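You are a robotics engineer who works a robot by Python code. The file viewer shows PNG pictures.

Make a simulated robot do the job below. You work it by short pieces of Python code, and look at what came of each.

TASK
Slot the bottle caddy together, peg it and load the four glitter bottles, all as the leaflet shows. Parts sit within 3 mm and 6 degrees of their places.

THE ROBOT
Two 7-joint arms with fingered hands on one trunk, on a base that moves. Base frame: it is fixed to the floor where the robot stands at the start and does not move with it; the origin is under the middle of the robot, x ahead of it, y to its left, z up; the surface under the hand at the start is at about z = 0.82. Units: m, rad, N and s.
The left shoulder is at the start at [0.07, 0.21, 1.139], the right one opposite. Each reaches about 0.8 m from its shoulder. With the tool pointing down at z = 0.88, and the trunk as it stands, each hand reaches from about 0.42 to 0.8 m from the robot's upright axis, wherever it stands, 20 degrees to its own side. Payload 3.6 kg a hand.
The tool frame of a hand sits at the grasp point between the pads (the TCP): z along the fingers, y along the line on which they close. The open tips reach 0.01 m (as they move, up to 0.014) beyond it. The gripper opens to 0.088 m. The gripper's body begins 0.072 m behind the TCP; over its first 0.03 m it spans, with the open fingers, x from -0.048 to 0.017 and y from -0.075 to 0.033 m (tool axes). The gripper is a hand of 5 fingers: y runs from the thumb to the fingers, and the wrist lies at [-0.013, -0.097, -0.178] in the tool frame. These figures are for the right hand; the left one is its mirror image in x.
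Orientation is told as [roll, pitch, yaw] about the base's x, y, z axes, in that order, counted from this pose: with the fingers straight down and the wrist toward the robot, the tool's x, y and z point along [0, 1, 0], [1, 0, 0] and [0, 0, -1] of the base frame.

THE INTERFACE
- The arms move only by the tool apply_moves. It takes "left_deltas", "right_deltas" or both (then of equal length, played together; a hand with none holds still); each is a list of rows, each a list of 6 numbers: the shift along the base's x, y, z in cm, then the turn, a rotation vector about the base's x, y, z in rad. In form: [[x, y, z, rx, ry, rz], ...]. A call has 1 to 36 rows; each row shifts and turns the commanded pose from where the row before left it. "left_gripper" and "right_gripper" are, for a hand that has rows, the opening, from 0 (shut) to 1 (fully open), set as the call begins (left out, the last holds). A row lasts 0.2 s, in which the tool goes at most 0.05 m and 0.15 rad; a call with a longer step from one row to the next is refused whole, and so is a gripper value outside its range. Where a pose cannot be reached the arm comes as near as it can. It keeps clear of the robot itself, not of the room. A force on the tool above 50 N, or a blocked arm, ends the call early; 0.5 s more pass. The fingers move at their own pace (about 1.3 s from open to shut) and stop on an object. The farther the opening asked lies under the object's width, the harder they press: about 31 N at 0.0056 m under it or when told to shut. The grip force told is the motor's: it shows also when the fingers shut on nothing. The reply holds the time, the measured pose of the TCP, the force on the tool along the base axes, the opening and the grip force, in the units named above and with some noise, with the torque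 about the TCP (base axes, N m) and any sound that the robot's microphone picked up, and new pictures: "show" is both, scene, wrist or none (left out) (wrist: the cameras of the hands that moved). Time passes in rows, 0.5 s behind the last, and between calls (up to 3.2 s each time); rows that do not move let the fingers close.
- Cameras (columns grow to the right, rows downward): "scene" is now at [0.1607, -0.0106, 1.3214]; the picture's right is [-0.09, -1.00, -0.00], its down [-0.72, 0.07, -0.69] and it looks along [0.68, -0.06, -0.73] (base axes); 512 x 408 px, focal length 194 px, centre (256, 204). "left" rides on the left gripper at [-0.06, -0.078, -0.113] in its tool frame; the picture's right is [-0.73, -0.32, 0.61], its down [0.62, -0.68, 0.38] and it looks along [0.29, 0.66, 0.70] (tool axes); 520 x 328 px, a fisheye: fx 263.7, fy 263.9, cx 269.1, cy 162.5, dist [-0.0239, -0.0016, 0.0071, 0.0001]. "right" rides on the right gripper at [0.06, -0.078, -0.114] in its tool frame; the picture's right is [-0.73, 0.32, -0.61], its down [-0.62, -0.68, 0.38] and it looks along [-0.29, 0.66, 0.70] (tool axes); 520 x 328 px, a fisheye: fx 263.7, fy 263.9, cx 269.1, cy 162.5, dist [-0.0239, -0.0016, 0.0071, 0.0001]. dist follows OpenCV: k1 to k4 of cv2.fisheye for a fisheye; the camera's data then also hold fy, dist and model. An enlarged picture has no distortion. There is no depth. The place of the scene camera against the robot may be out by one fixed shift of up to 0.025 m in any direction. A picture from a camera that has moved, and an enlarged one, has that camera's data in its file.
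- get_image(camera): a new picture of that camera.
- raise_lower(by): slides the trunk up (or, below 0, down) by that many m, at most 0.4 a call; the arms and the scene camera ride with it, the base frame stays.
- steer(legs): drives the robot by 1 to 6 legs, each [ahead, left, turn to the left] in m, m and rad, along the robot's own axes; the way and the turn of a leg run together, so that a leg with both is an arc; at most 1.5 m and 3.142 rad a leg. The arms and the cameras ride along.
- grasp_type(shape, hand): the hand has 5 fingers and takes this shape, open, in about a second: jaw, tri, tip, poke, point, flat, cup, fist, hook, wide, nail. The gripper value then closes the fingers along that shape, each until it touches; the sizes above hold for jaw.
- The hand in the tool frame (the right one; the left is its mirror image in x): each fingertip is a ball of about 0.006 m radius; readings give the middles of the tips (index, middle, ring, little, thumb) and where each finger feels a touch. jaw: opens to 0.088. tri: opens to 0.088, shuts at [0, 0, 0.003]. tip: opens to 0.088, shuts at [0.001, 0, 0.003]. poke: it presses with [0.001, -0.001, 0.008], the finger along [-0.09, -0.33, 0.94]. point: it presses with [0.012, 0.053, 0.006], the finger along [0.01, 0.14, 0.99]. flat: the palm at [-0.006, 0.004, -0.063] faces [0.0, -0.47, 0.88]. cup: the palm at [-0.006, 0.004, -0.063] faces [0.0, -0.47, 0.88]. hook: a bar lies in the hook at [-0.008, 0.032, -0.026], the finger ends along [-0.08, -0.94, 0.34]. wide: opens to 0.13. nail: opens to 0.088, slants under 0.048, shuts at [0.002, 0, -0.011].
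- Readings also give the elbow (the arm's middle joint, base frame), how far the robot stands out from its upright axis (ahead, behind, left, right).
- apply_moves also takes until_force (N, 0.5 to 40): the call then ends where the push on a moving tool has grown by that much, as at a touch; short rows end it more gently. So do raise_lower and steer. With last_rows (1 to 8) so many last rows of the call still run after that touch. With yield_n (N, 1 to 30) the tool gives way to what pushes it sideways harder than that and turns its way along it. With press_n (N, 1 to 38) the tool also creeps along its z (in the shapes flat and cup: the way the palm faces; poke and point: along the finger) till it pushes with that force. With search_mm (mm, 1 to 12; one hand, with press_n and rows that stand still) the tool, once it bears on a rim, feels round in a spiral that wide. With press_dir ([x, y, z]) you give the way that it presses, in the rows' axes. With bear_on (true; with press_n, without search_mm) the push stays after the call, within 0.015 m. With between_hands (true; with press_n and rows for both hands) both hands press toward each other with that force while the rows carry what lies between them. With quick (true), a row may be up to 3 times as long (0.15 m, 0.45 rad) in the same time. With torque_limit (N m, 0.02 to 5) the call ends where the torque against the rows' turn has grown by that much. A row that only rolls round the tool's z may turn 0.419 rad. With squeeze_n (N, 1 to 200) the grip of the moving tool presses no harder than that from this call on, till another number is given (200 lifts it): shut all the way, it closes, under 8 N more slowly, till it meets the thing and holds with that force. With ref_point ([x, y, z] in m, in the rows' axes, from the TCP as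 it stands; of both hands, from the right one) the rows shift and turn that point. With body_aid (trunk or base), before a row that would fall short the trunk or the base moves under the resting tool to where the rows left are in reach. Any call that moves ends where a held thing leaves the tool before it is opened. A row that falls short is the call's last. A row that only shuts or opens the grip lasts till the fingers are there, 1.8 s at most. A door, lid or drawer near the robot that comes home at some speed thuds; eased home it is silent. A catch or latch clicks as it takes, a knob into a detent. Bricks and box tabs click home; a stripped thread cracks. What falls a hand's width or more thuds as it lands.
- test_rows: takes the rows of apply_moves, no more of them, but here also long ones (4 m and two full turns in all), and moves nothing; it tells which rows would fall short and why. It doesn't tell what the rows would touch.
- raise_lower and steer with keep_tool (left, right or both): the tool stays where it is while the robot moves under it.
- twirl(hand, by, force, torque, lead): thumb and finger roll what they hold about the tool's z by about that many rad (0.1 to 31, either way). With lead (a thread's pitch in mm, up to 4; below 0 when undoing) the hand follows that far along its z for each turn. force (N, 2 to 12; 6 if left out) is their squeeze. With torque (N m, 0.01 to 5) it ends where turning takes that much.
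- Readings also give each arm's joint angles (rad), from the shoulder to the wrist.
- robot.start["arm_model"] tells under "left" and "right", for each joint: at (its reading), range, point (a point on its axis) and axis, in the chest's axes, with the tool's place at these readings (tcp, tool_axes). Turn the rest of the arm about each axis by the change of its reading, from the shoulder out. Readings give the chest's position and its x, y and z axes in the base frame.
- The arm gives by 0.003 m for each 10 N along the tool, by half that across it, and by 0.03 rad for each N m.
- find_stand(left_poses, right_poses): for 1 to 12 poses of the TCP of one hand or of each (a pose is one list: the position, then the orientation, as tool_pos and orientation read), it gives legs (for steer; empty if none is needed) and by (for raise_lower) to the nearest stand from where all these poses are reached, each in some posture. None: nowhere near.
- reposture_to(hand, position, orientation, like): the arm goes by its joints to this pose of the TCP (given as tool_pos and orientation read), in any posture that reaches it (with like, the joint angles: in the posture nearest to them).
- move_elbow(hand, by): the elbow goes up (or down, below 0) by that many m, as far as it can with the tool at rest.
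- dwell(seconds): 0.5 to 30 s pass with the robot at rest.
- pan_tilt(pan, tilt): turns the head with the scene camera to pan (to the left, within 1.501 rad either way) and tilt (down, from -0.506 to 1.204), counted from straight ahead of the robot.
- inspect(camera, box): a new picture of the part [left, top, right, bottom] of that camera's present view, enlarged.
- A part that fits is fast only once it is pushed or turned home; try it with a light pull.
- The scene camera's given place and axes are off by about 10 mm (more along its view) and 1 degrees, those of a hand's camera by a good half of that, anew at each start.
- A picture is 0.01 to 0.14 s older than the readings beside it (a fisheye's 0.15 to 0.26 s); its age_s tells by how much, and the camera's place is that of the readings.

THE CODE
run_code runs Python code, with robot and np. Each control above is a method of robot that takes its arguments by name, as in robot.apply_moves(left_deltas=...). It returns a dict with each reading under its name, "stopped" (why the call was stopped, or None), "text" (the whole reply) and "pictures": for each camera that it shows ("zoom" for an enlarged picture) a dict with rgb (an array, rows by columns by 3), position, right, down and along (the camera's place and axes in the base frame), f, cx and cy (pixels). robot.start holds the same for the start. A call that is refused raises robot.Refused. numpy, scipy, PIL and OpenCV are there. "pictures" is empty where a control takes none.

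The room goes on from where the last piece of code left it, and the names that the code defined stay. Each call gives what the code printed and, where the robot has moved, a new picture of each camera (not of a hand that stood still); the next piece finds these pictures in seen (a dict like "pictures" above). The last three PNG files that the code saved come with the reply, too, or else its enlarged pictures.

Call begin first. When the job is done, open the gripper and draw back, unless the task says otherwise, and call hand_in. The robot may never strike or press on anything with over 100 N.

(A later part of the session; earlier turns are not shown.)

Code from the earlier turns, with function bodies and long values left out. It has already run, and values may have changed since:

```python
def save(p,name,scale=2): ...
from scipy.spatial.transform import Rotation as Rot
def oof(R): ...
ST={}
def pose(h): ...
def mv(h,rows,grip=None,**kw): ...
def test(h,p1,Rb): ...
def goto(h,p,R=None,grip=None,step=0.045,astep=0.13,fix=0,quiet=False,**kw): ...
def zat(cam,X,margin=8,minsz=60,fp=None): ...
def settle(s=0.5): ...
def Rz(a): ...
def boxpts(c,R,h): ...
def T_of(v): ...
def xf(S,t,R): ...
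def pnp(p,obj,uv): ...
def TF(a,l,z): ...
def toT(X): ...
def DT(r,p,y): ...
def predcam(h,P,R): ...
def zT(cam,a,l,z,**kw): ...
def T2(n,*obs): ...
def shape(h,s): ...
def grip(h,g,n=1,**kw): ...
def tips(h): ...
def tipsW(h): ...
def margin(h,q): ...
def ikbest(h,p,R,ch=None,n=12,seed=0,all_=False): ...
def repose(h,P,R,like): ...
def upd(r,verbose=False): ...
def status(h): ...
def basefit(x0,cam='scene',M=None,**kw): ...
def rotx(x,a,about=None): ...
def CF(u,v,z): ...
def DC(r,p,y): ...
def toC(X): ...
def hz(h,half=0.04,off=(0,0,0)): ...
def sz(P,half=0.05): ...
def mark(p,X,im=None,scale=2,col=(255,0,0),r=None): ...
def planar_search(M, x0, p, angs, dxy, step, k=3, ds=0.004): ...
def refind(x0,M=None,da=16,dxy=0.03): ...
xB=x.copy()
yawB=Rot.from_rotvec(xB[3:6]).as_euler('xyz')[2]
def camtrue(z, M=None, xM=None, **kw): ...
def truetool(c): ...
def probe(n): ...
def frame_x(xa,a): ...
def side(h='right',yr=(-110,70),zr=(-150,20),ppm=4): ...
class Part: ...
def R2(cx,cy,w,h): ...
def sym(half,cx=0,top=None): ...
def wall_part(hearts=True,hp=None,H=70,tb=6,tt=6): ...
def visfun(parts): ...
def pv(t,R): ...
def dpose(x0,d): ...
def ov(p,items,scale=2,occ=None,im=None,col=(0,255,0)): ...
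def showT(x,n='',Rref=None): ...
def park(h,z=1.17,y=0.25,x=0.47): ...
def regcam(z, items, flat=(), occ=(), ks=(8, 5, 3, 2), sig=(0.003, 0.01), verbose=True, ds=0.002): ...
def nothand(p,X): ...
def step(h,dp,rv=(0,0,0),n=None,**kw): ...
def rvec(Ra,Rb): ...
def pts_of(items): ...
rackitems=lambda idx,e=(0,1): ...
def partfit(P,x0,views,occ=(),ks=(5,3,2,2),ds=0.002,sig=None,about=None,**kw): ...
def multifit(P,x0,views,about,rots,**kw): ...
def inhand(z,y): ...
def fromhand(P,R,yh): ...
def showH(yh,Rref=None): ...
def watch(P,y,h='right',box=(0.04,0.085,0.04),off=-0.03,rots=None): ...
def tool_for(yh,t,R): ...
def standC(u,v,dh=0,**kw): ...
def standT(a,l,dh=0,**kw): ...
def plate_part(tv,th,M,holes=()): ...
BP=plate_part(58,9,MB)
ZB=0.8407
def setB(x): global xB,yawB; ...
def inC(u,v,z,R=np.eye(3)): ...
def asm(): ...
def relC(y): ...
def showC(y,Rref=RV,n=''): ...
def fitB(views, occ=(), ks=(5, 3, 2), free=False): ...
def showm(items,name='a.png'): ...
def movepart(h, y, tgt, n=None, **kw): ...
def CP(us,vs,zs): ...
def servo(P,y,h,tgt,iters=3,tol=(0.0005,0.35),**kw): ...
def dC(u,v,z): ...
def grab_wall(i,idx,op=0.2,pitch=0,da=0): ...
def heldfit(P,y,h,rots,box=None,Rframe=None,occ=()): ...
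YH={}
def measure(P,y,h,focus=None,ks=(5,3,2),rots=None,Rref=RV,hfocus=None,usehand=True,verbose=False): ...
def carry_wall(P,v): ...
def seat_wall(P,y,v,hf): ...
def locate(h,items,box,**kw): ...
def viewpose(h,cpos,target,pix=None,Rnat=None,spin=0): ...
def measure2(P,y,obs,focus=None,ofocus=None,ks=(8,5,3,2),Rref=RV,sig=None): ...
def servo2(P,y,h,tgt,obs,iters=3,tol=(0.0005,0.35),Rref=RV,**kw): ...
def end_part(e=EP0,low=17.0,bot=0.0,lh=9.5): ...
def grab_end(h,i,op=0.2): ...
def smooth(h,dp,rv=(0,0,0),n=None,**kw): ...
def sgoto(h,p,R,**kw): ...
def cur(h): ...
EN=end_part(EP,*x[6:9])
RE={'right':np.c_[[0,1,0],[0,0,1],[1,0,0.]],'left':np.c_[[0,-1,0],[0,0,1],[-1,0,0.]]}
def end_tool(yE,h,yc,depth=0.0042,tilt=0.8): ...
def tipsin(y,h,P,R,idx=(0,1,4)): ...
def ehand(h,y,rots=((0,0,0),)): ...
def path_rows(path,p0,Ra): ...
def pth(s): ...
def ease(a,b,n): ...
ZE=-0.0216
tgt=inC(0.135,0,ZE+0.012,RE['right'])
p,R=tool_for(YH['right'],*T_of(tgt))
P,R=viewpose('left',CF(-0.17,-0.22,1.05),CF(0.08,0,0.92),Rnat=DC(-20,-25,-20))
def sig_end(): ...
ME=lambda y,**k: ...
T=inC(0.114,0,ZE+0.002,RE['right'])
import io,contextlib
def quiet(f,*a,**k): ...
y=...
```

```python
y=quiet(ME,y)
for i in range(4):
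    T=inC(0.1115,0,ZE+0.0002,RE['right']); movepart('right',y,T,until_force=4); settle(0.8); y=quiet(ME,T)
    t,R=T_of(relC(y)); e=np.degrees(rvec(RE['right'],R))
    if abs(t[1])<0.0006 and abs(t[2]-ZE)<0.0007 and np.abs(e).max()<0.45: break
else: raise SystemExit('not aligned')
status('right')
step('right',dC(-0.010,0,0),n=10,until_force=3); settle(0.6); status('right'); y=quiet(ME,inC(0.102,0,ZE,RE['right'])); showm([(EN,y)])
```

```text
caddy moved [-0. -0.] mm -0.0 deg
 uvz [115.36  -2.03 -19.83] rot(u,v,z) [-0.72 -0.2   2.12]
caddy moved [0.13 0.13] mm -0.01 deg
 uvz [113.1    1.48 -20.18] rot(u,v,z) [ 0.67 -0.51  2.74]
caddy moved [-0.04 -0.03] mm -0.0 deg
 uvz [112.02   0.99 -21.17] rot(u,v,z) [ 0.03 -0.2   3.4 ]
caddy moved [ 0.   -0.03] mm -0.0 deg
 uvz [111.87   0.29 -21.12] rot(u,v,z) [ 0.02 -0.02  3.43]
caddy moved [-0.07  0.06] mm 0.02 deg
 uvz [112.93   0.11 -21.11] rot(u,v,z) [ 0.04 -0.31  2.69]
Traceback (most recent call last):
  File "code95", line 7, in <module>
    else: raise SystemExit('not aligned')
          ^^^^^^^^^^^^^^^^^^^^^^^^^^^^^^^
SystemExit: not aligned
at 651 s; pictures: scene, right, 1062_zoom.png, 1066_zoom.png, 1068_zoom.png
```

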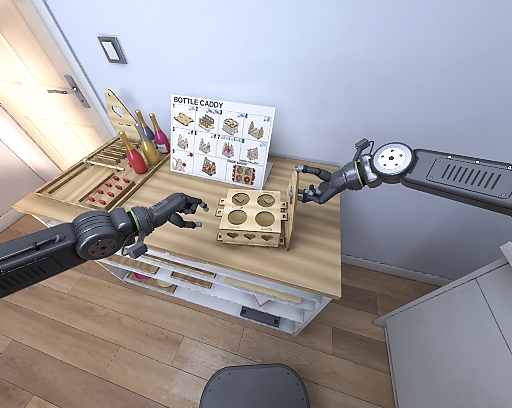

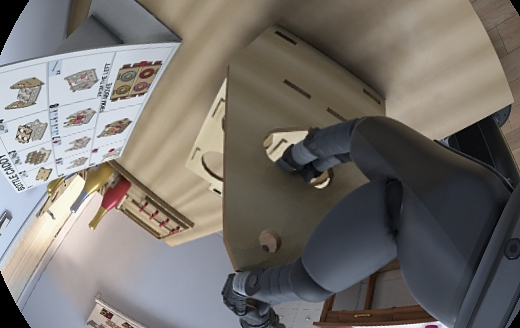

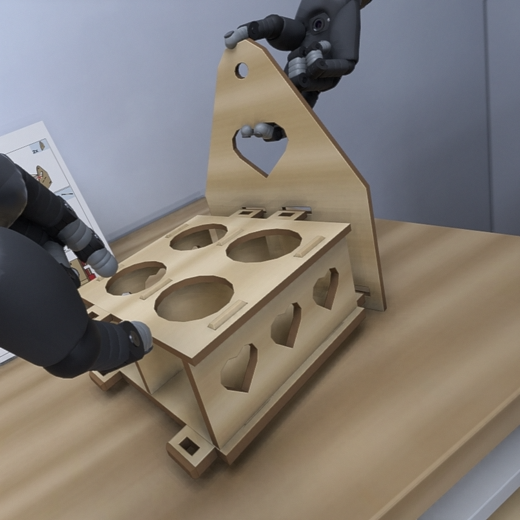

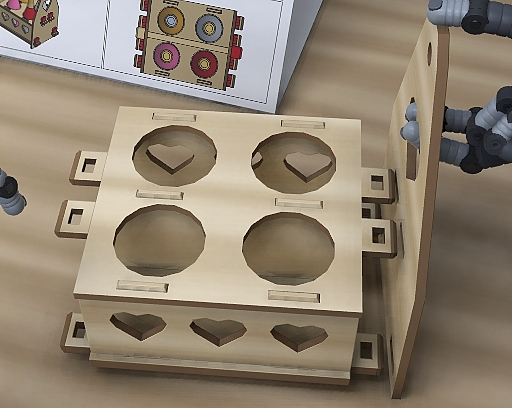

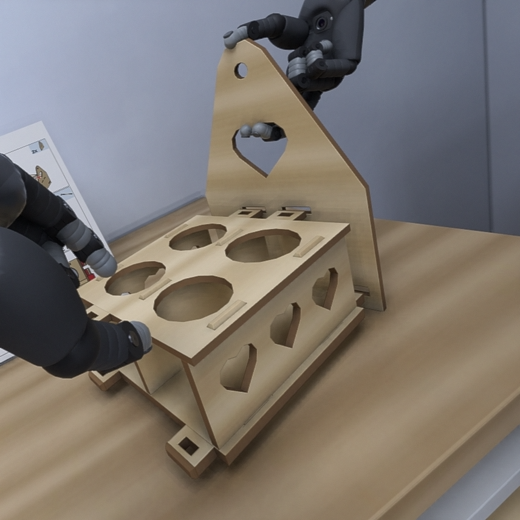

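```python
status('right'); yh0=YH['right'].copy(); y1=ehand('right',cur('right'),[(0,0,a) for a in(0,4,8,12)])
dyaw=rvec(T_of(fromhand(*pose('right'),yh0))[1],T_of(y1)[1]); print(np.degrees(dyaw))
step('right',[0,0,0],[0,0,dyaw[2]-np.radians(1.5)],n=8); settle(0.5)
step('right',dC(0.005,0,0.002),n=4); settle(1.0); y=quiet(ME,inC(0.118,0,-0.0192,RE['right'])); status('right'); y1=ehand('right',cur('right'),[(0,0,a) for a in(0,-4,-8,-12)])
showm([(EN,y)])
```

```text
right pos [ 0.7381 -0.6211  1.0363] ori [-129.4   88.5  151.4] F [0.91, 0.64, 2.89] T [0.05, -0.01, 0.03] gap 0.061 grip 16.6 touch [[0.0067, 0.0367, 0.0008], [-0.0071, 0.0382, 0.0007], None, None, [0.0011, -0.0342, 0.0016]]
fit: ['right 521/1200 in 505 med 0.10']
in hand [  4.1 213.4  -2.5] [ -1.48 -12.93  -1.07]
tips in panel [[8.8, 176.0, -2.6], [-7.0, 174.3, -5.3], [1.8, 252.6, -0.6]]
[-1.3627 -0.5695 14.3181]
caddy moved [0.02 0.03] mm -0.01 deg
 uvz [118.68   0.49 -20.47] rot(u,v,z) [ 0.76 -1.04  4.56]
right pos [ 0.7404 -0.6268  1.0385] ori [-124.4   88.7  168.9] F [-0.28, 0.04, 0.24] T [0.04, -0.03, -0.01] gap 0.0605 grip 15.7 touch [[0.0073, 0.037, 0.0025], [-0.0072, 0.0377, 0.0005], None, None, [-0.0001, -0.0334, 0.0021]]
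fit: ['right 517/1200 in 503 med 0.10']
in hand [  4.  214.3  -2.7] [-1.5  -5.77 -1.32]
tips in panel [[9.6, 175.6, -3.1], [-7.6, 175.2, -5.2], [2.4, 253.0, -0.7]]
at 655 s; pictures: scene, right, a.png
```

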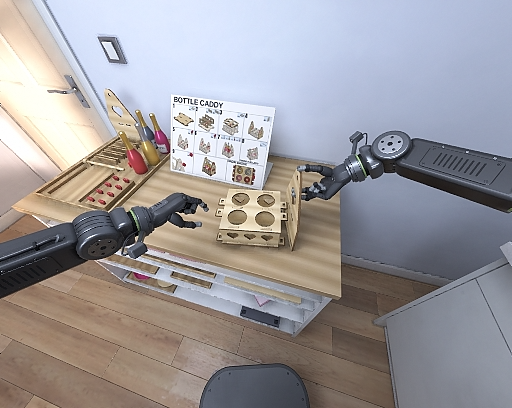

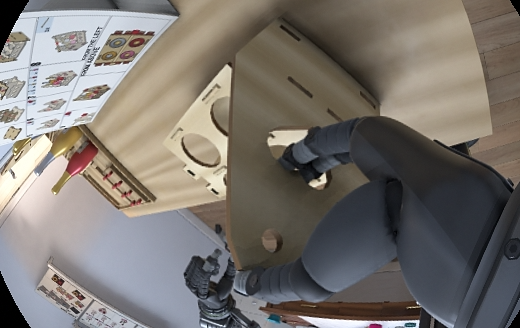

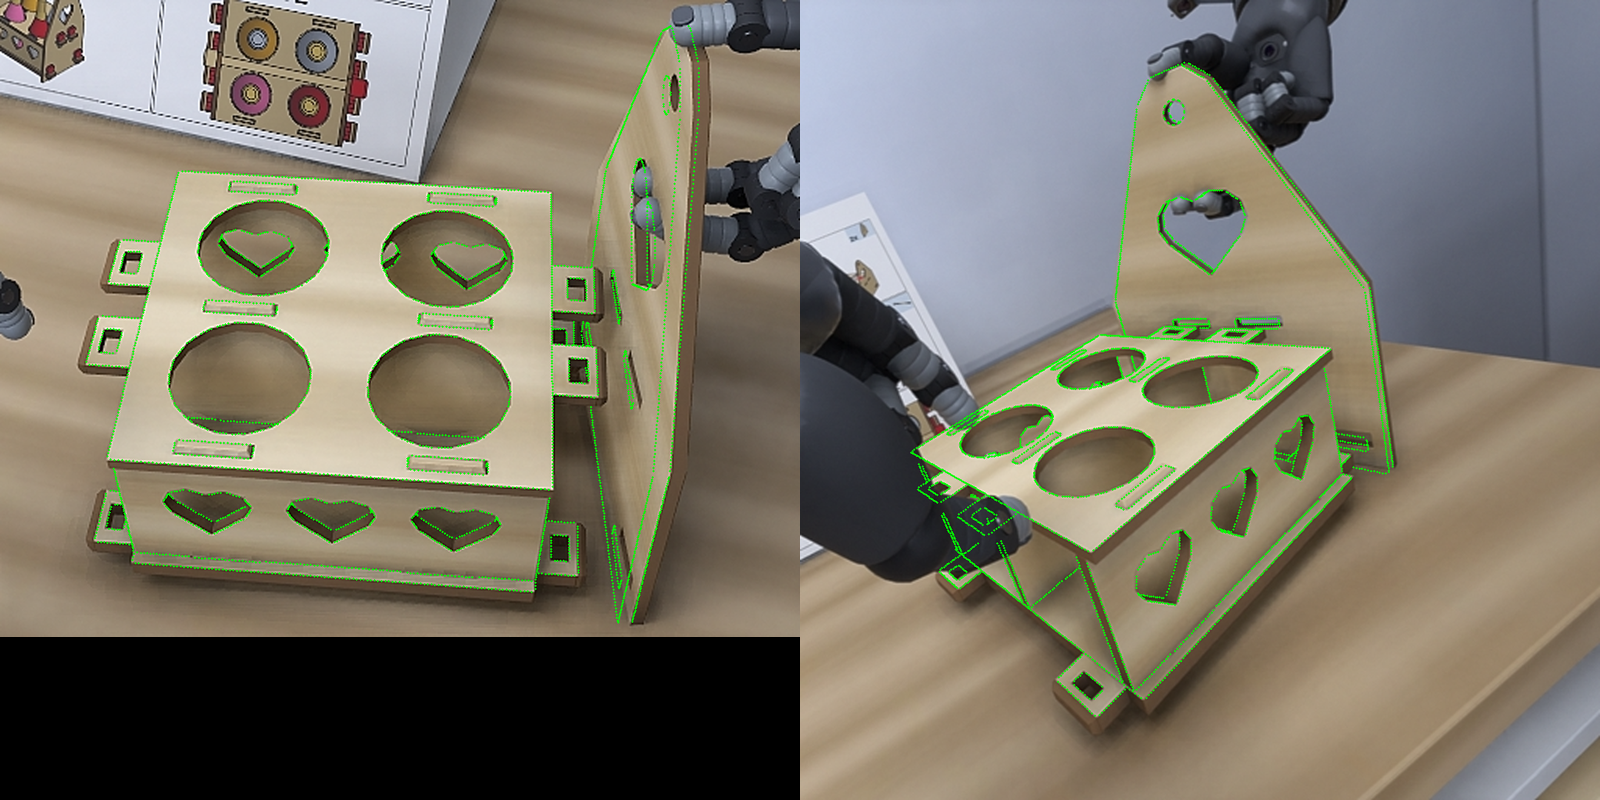

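```python
def MEnd(h,obs,rots=((0,0,0),(0,0,3),(0,0,-3))):
    s=io.StringIO()
    with contextlib.redirect_stdout(s):
        y=ehand(h,cur(h),rots)
        pts=np.r_[pts_of([(EN,y)]),pts_of([(BP,xB)])]
        zs=zat('scene',pts,margin=2); x0=xB.copy(); fitB([zs],occ=[(EN,y)])
        V=[zs]+[regcam(zat(o,pts,margin=2),asm(),occ=[(EN,y)]) for o in obs]
        best=(-1,None)
        for d in [(0,0,0),(0.003,0,0),(-0.003,0,0),(0,0.003,0),(0,-0.003,0)]:
            w=partfit(EN,dpose(y,np.r_[dC(*d),0,0,0]),V,occ=asm(),ks=(5,3),ds=0.004,sig=[.002]*3+[.004]*3)
            if partfit.score>best[0]: best=(partfit.score,w)
        w=partfit(EN,best[1],V,occ=asm(),ks=(2,2)); measure.v=V
    print(s.getvalue().strip().split('\n')[-1],'| caddy',np.round((xB-x0)[:2]*1e3,1),round(np.degrees(xB[5]-x0[5]),2),'| F',np.round(np.array(ST[h+'_mean force'] or ST[h+'_force'])@Rz(yawB),2)); showC(w,RE[MEnd.side]); return w
MEnd.side='right'
step('right',dC(0.003,0,0.002),n=2); settle(1.2); y=MEnd('right',['left']); showm([(EN,y)])
```

```text
fit: ['scene 640/1200 in 620 med 0.16', 'left 392/1200 in 329 med 0.26'] | caddy [ 0.  -0.1] -0.0 | F [ 0.21  0.3  -1.01]
 uvz [131.08   4.11 -20.72] rot(u,v,z) [ 0.65 -2.66 18.21]
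at 658 s; pictures: scene, a.png
```

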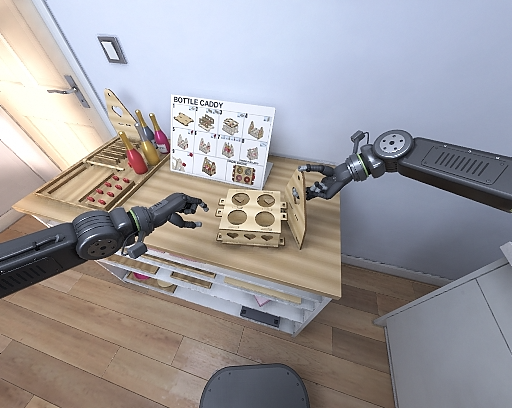

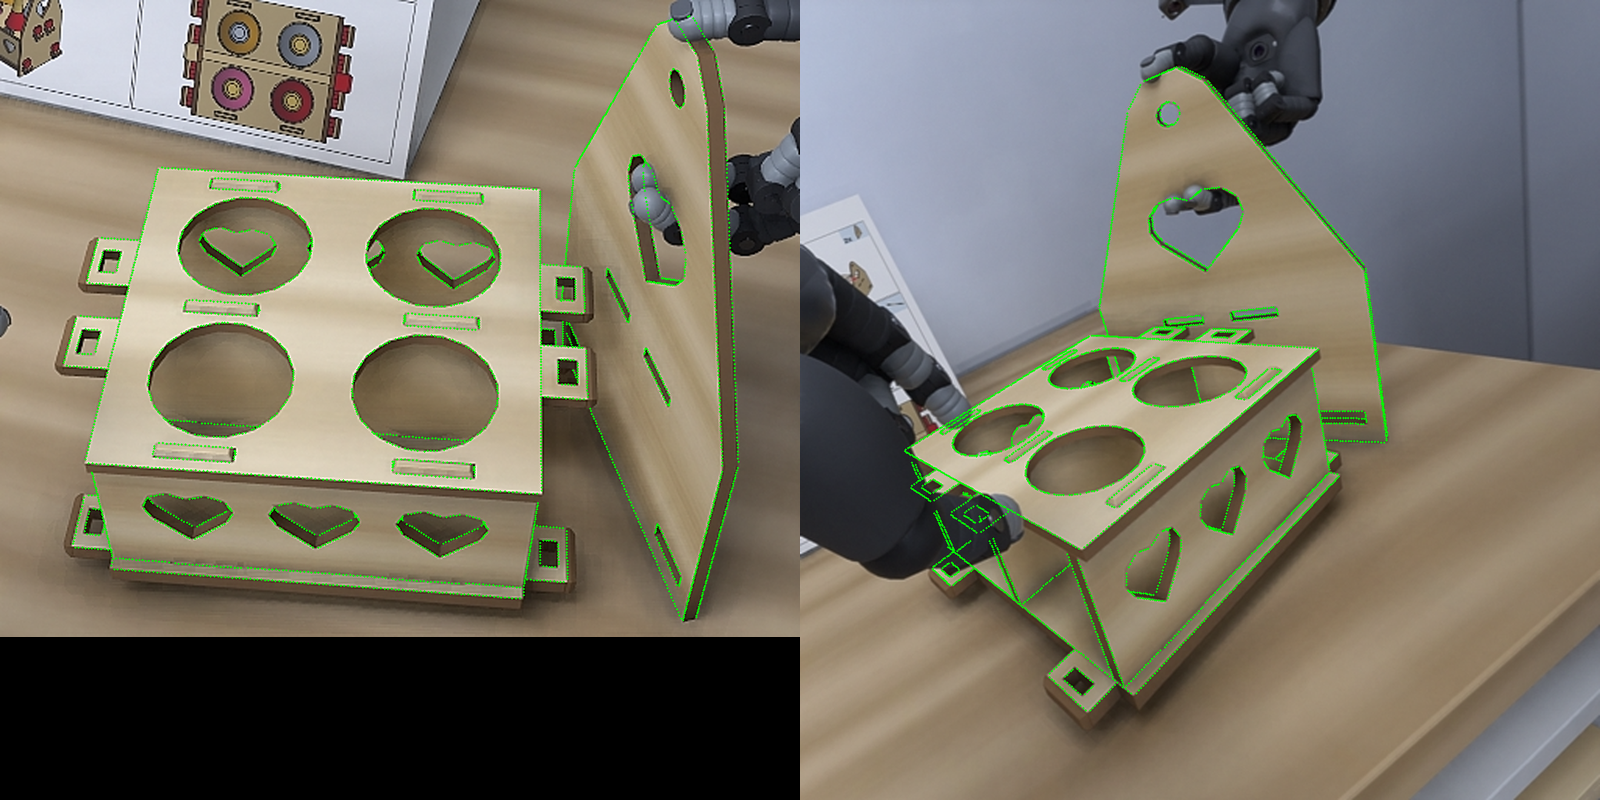

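```python
y1=ehand('right',cur('right')); status('right')
mv('right',[[0]*6]*2,squeeze_n=9); settle(1.0); status('right'); y1=ehand('right',cur('right'),[(0,0,a) for a in(0,-4,4,-8)])
settle(1.5); y1=ehand('right',cur('right'),[(0,0,a) for a in(0,-4,4)]); showC(y1,RE['right'])
top=xf(np.array([0,0.21,0]),*T_of(y1)); save(sz(top,0.06),'a.png'); save(zat('left',boxpts(top,np.eye(3),[0.04,0.04,0.05])),'b.png')
```

```text
fit: ['right 542/1200 in 521 med 0.11']
in hand [  7.4 215.5 -11.9] [ -3.77 -15.93  -1.68]
tips in panel [[8.9, 176.2, -4.0], [-6.4, 178.7, -9.6], [2.8, 252.3, -1.5]]
right pos [ 0.7423 -0.6282  1.0386] ori [-121.8   88.6  171.4] F [0.36, -0.09, -1.01] T [-0.01, -0.07, -0.02] gap 0.0591 grip 16.1 touch [[0.0068, 0.039, 0.0012], [-0.0059, 0.0392, -0.0031], None, None, [-0.0001, -0.0307, 0.0021]]
right pos [ 0.7418 -0.6286  1.0385] ori [-121.7   88.5  171.5] F [0.49, 0.24, -1.44] T [0.02, -0.07, -0.04] gap 0.0637 grip 8.7 touch [[0.0079, 0.039, 0.0015], [-0.0056, 0.0401, -0.0012], None, None, [-0.0006, -0.0318, 0.0032]]
fit: ['right 540/1200 in 522 med 0.09']
in hand [  8.4 215.1 -12.3] [ -3.93 -16.31  -1.9 ]
tips in panel [[8.8, 175.8, -4.0], [-6.6, 178.4, -9.7], [2.3, 253.7, -0.7]]
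fit: ['right 538/1200 in 524 med 0.11']
in hand [  8.1 215.4 -12.9] [ -3.95 -16.76  -1.72]
tips in panel [[8.8, 176.1, -4.5], [-5.3, 177.8, -9.2], [3.3, 251.9, -0.1]]
 uvz [130.86   2.55 -19.84] rot(u,v,z) [ 0.74 -3.05 18.77]
at 662 s; pictures: scene, a.png, b.png
```

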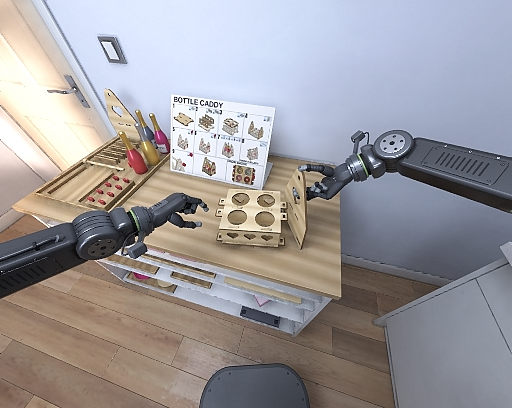

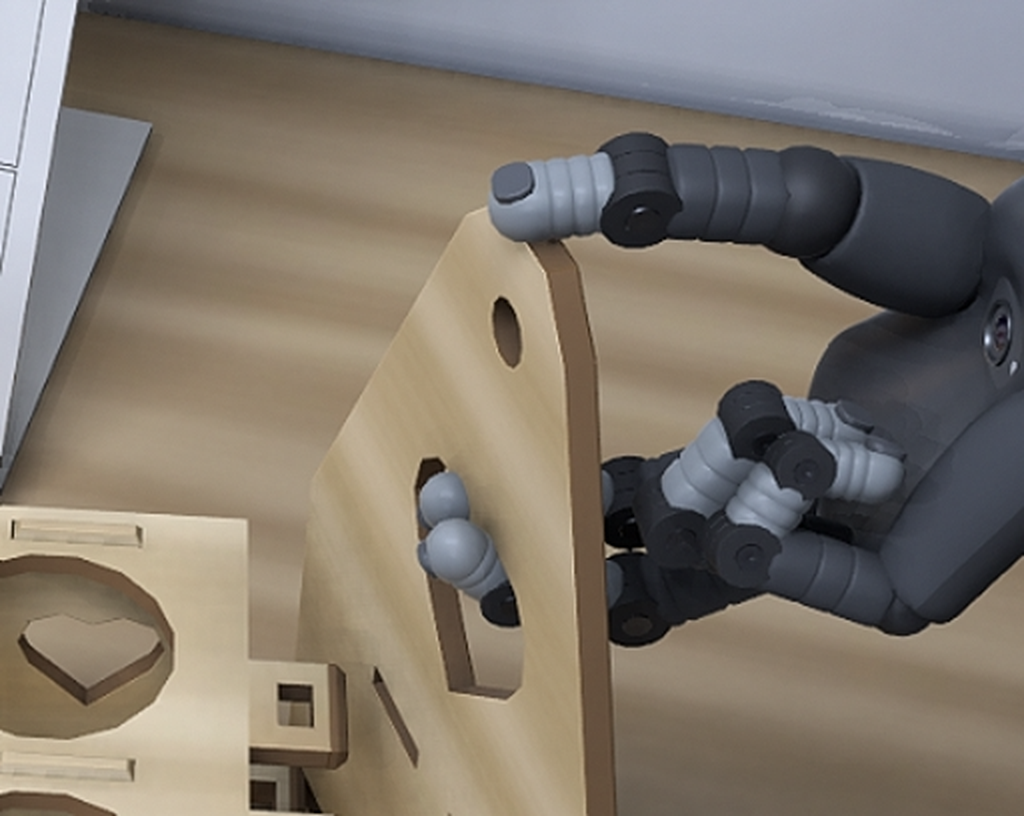

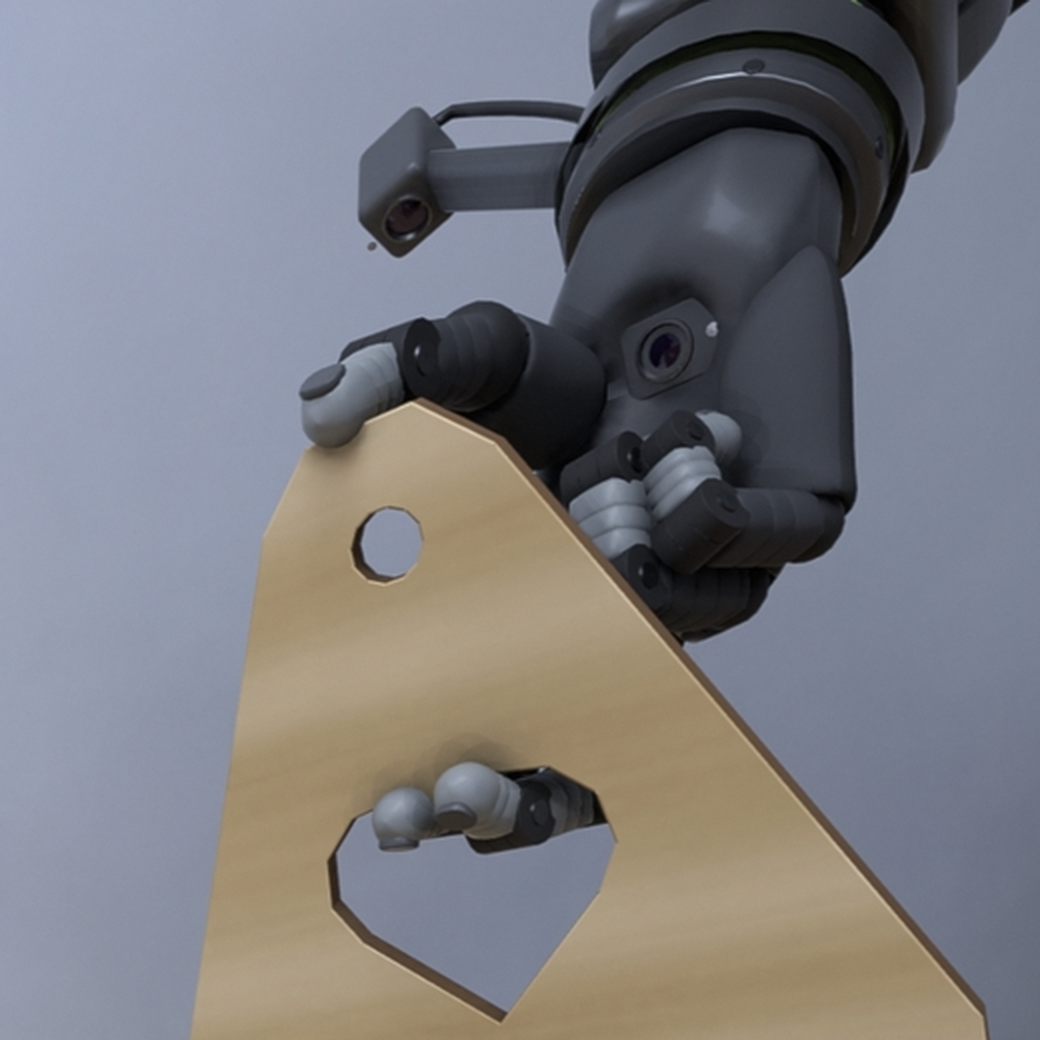

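```python
step('right',dC(0.002,0,0.003),n=2); settle(0.6); y=MEnd('right',['left'])
movepart('right',y,inC(0.125,0,ZE+0.004,RE['right']),n=12,until_force=4); settle(1.0); y=MEnd('right',['left'])
for i in range(3):
    movepart('right',y,inC(0.114,0,ZE+0.0028,RE['right']),n=5,until_force=4); settle(1.0); y=MEnd('right',['left'])
    t,R=T_of(relC(y)); e=np.degrees(rvec(RE['right'],R))
    if abs(t[1])<0.0007 and np.abs(e).max()<0.6: break
showm([(EN,y)])
```

```text
fit: ['scene 650/1200 in 636 med 0.13', 'left 454/1200 in 397 med 0.24'] | caddy [-0.1  0. ] -0.0 | F [ 0.54  0.43 -1.22]
 uvz [133.47   3.12 -17.73] rot(u,v,z) [ 0.56 -2.75 18.88]
fit: ['scene 682/1200 in 590 med 0.24', 'left 488/1200 in 452 med 0.18'] | caddy [ 0.1 -0.1] -0.0 | F [ 0.09  0.05 -1.32]
 uvz [125.32  -0.86 -17.22] rot(u,v,z) [-0.02 -0.02  3.71]
fit: ['scene 632/1200 in 560 med 0.19', 'left 439/1200 in 423 med 0.17'] | caddy [-0.1  0. ] 0.01 | F [-0.    0.19 -1.  ]
 uvz [113.06  -1.76 -18.73] rot(u,v,z) [-0.39  0.17  0.25]
fit: ['scene 629/1200 in 497 med 0.38', 'left 450/1200 in 396 med 0.19'] | caddy [0. 0.] -0.01 | F [-0.13 -0.25 -1.13]
 uvz [115.43   2.07 -19.61] rot(u,v,z) [ 0.53 -0.48  0.24]
fit: ['scene 630/1200 in 550 med 0.19', 'left 548/1200 in 519 med 0.18'] | caddy [0. 0.] -0.0 | F [-0.54  0.19 -1.02]
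 uvz [113.54  -2.13 -17.42] rot(u,v,z) [-0.6   0.2   0.08]
at 674 s; pictures: scene, right, a.png
```

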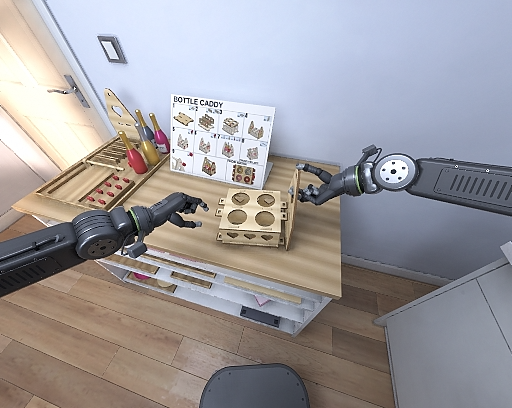

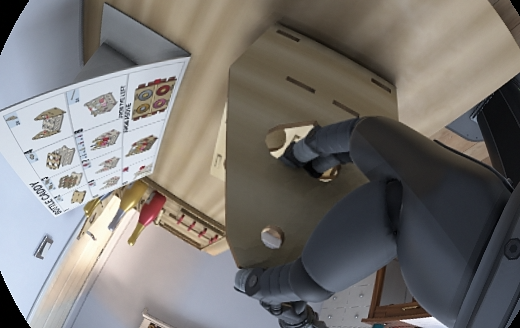

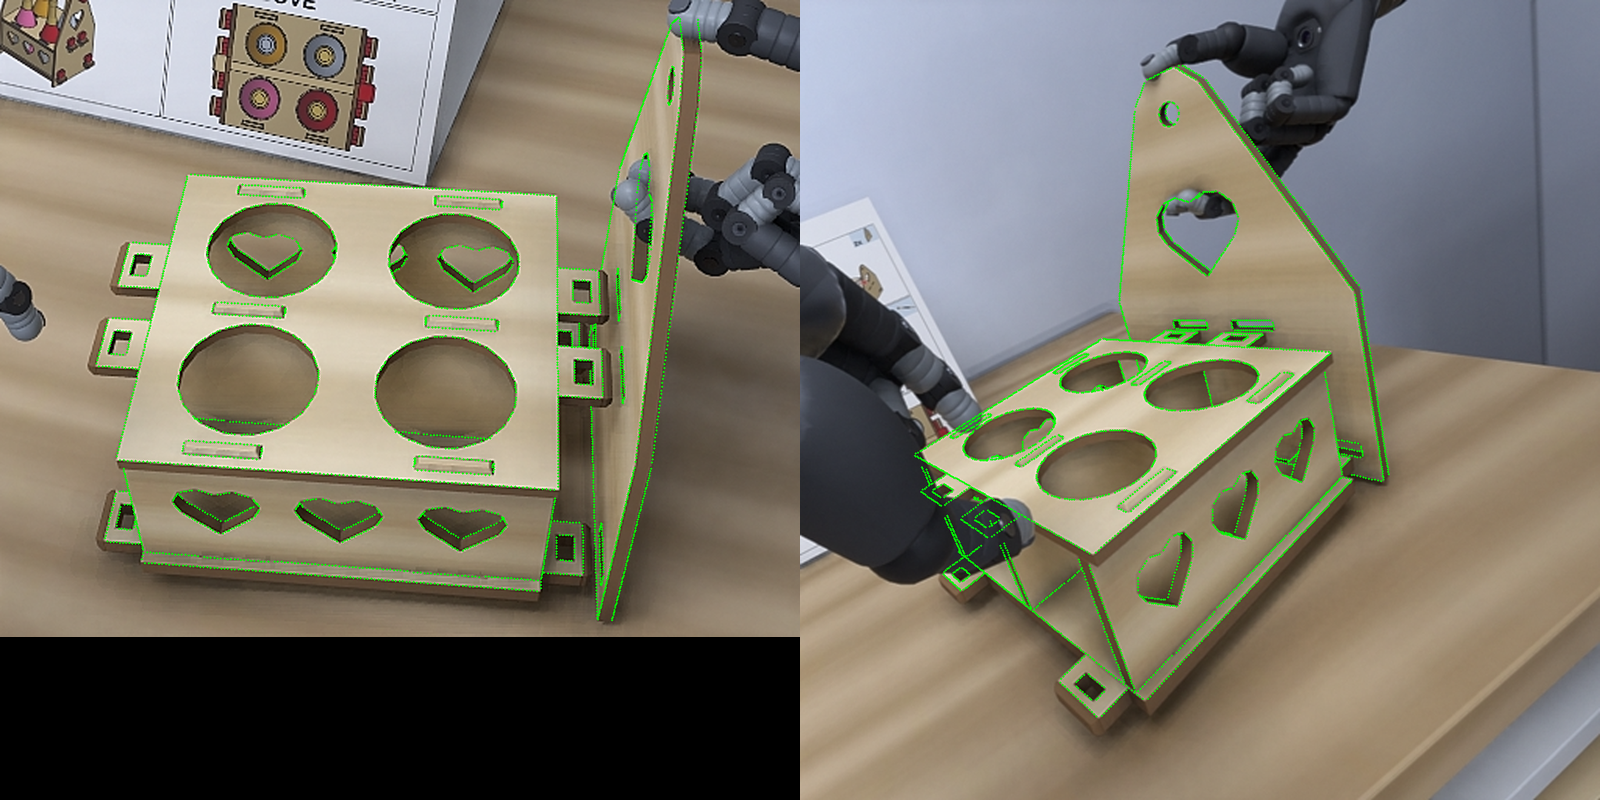

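```python
def slot_err(y,side):
    t,R=T_of(relC(y)); P=xf(np.array([[58,17.25,0],[-58,17.25,0],[22,95,0],[-22,95,0]])*1e-3,t,R)
    s=1 if side=='right' else -1
    T=np.array([[s*88,s*58,-4.5],[s*88,-s*58,-4.5],[s*88,s*22,73.45],[s*88,-s*22,73.45]])*1e-3
    e=P-T; print('slot err u',np.round(e[:,0]*1e3,1),'v',np.round(e[:,1]*1e3,1),'z',np.round(e[:,2]*1e3,1)); return e
e=slot_err(y,'right')
for i in range(3):
    m=e.mean(0); step('right',dC(0.0235-m[0],-m[1],0.0007-m[2]),n=3,until_force=4); settle(0.8); y=MEnd('right',['left']); e=slot_err(y,'right')
    if abs(e[:,1]).max()<1.1e-3 and abs(e[:,2]).max()<1.4e-3: break
showm([(EN,y)])
```

```text
slot err u [25.5 25.7 25.8 25.9] v [-2.  -1.9 -1.1 -1.1] z [3.7 4.9 3.9 4.4]
fit: ['scene 634/1200 in 545 med 0.19', 'left 442/1200 in 421 med 0.16'] | caddy [0. 0.] 0.01 | F [-0.09  0.2  -0.57]
 uvz [113.01   1.33 -21.13] rot(u,v,z) [ 0.01 -0.28  0.76]
slot err u [24.2 25.7 24.3 24.8] v [1.3 1.3 1.3 1.3] z [0.6 0.6 0.4 0.4]
fit: ['scene 637/1200 in 539 med 0.21', 'left 457/1200 in 437 med 0.16'] | caddy [-0. -0.] 0.0 | F [ 0.05  0.41 -0.6 ]
 uvz [111.52  -0.47 -20.61] rot(u,v,z) [-0.34 -0.11  0.62]
slot err u [22.9 24.1 23.1 23.6] v [-0.4 -0.4  0.1  0.1] z [0.8 1.5 0.8 1.1]
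fit: ['scene 633/1200 in 515 med 0.21', 'left 416/1200 in 396 med 0.15'] | caddy [0. 0.] -0.0 | F [-0.14  0.11 -0.64]
 uvz [111.29  -0.47 -20.67] rot(u,v,z) [-0.26 -0.    0.44]
slot err u [22.8 23.7 23.1 23.5] v [-0.4 -0.4 -0.  -0. ] z [0.8 1.3 0.8 1. ]
at 679 s; pictures: scene, right, a.png
```

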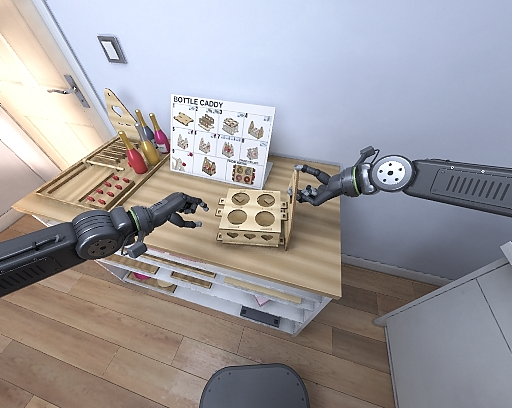

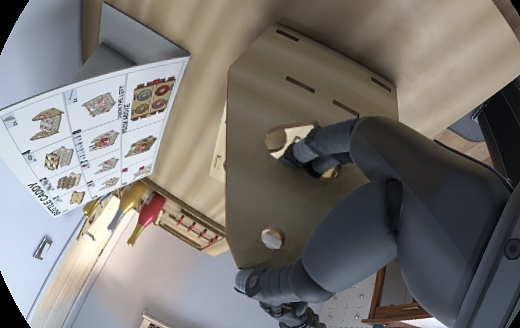

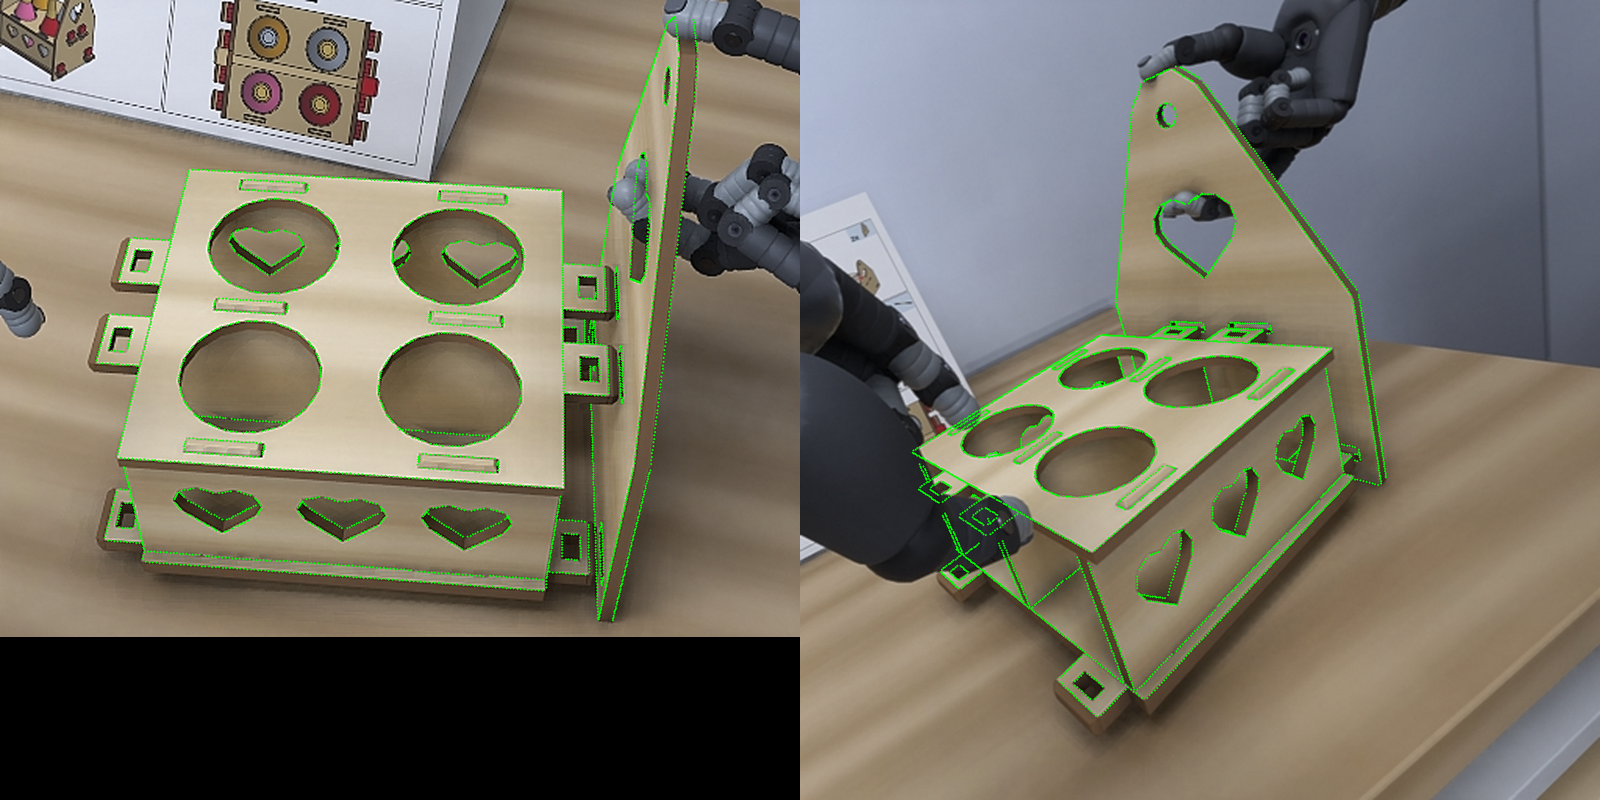

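```python
step('right',dC(-0.008,0.0002,-0.0005),n=8,until_force=3); settle(0.7); y=MEnd('right',['left']); e=slot_err(y,'right'); showm([(EN,y)])
```

```text
fit: ['scene 540/1200 in 471 med 0.22', 'left 379/1200 in 352 med 0.13'] | caddy [-0.1  0. ] -0.02 | F [ 0.63 -0.18  2.39]
 uvz [108.52  -0.06 -20.98] rot(u,v,z) [ 0.02 -1.19 -1.3 ]
slot err u [21.5 18.8 19.  18. ] v [-0.1 -0.1 -0.1 -0.1] z [0.8 0.7 0.6 0.5]
at 682 s; pictures: scene, right, a.png
```

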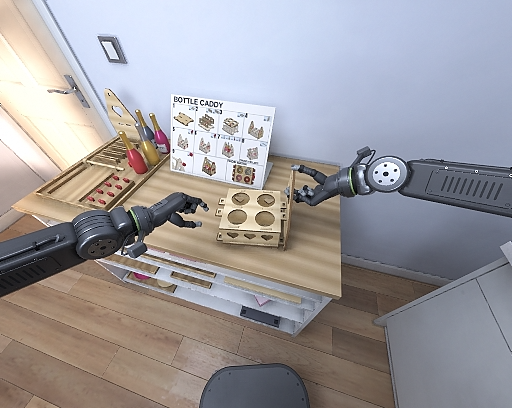

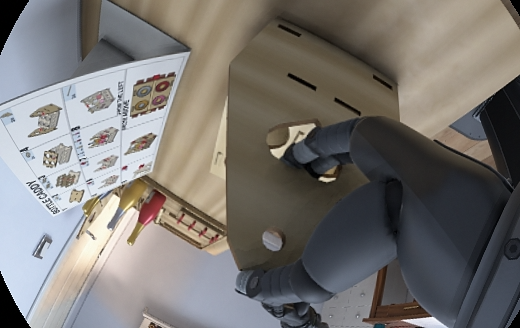

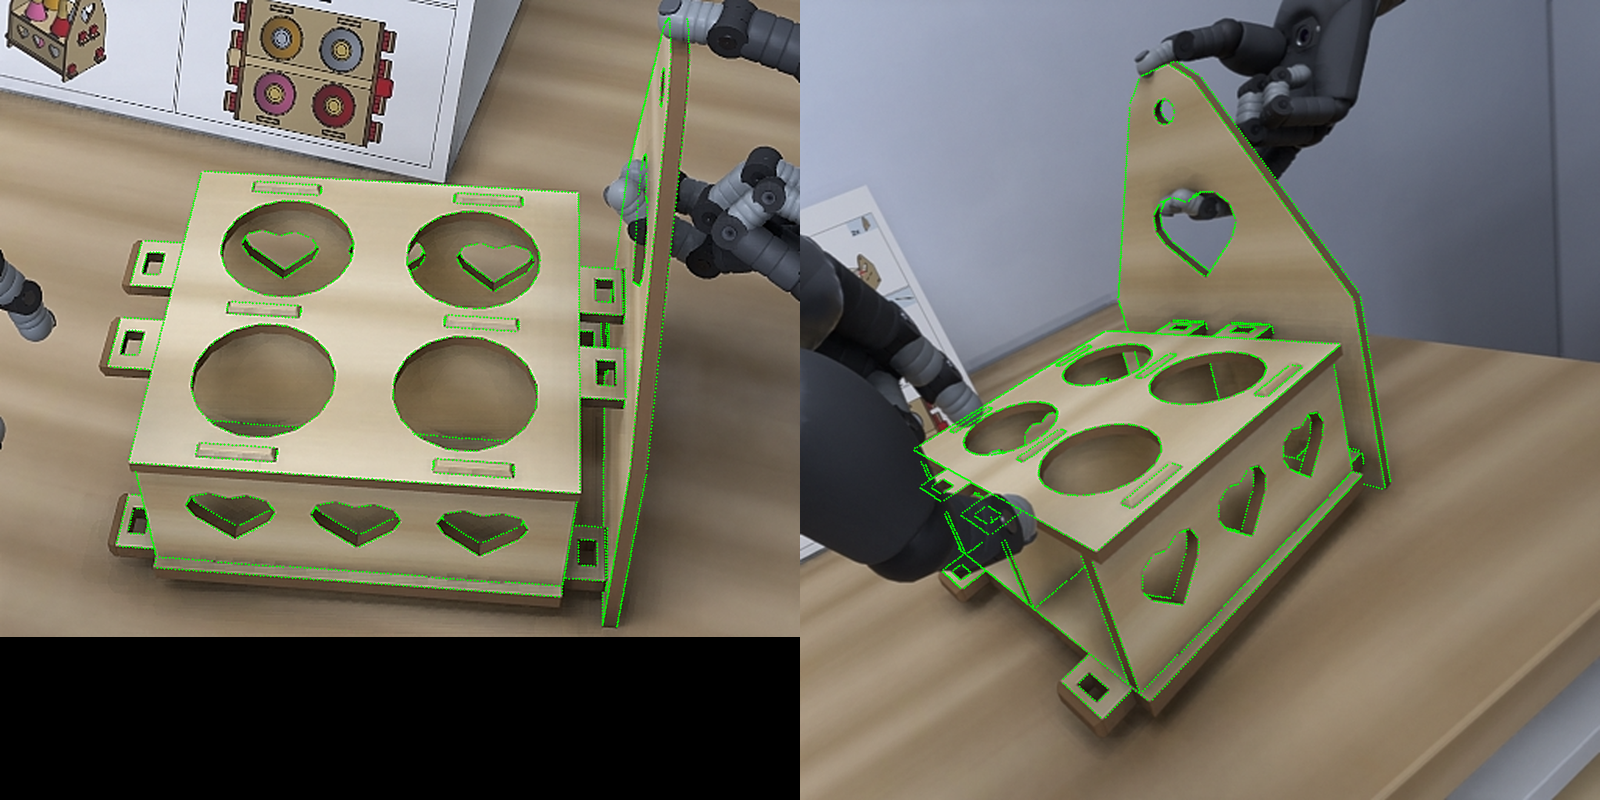

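```python
step('right',dC(-0.001,0,0.0011)); settle(0.7); print(np.array(ST['right_mean force'])@Rz(yawB))
step('right',dC(-0.006,0,0.0),n=6,until_force=3); settle(0.7); y=MEnd('right',['left']); e=slot_err(y,'right'); showm([(EN,y)])
```

```text
[ 0.2361 -0.3595  0.33  ]
fit: ['scene 528/1200 in 460 med 0.25', 'left 412/1200 in 395 med 0.15'] | caddy [0.  0.2] -0.05 | F [ 0.68 -0.01  0.88]
 uvz [106.23  -0.24 -21.  ] rot(u,v,z) [-0.05 -2.32 -2.53]
slot err u [20.1 15.  15.4 13.4] v [-0.3 -0.2 -0.1 -0.1] z [0.7 0.7 0.5 0.5]
at 685 s; pictures: scene, right, a.png
```

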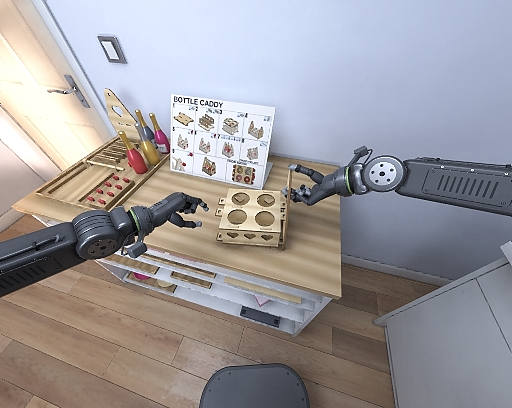

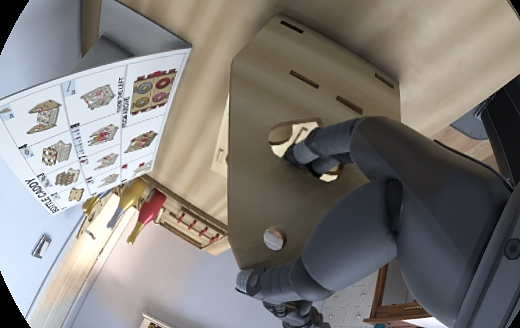

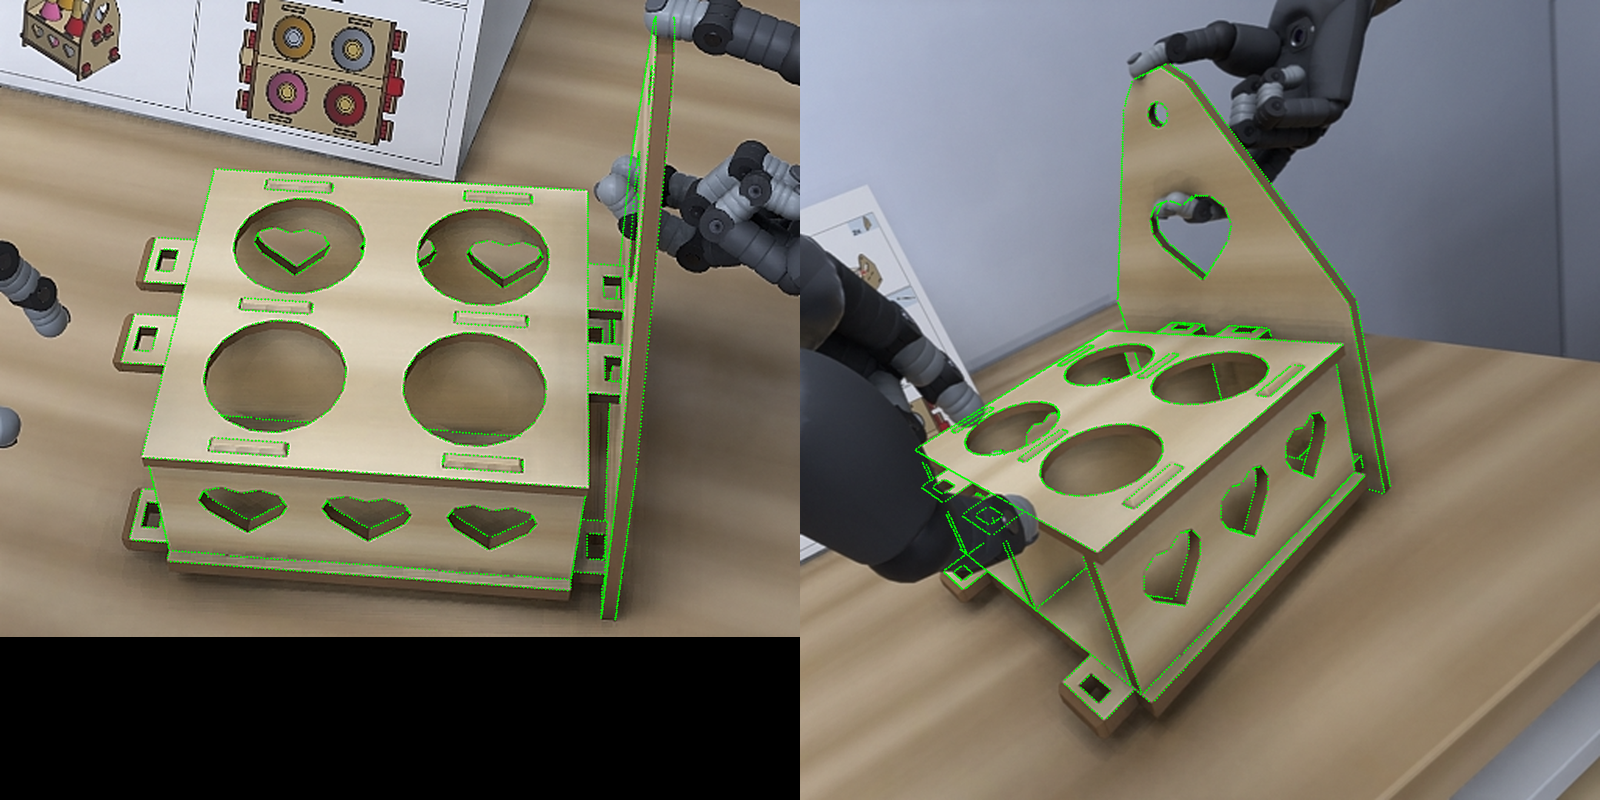

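```python
step('right',dC(0,0,0.0013)); settle(0.7); print(np.array(ST['right_mean force'])@Rz(yawB))
P,_=pose('right'); piv=CF(0.102,-0.02,ZB+0.075); rv=dC(0,np.radians(2.2),np.radians(3)); dp=piv+Rot.from_rotvec(rv).as_matrix()@(P-piv)-P
step('right',dp+dC(-0.003,0,0),rv,n=6,until_force=3); settle(0.7); y=MEnd('right',['left']); e=slot_err(y,'right'); showm([(EN,y)])
```

```text
[ 0.2756  0.4081 -0.4   ]
fit: ['scene 542/1200 in 475 med 0.22', 'left 421/1200 in 406 med 0.17'] | caddy [-0. -0.] -0.03 | F [-0.03  0.13 -2.29]
 uvz [ 98.4   -0.42 -20.88] rot(u,v,z) [-0.15  0.04  1.41]
slot err u [ 9.  11.8  9.9 11. ] v [-0.4 -0.4 -0.2 -0.2] z [0.7 1.  0.6 0.7]
at 689 s; pictures: scene, right, a.png
```

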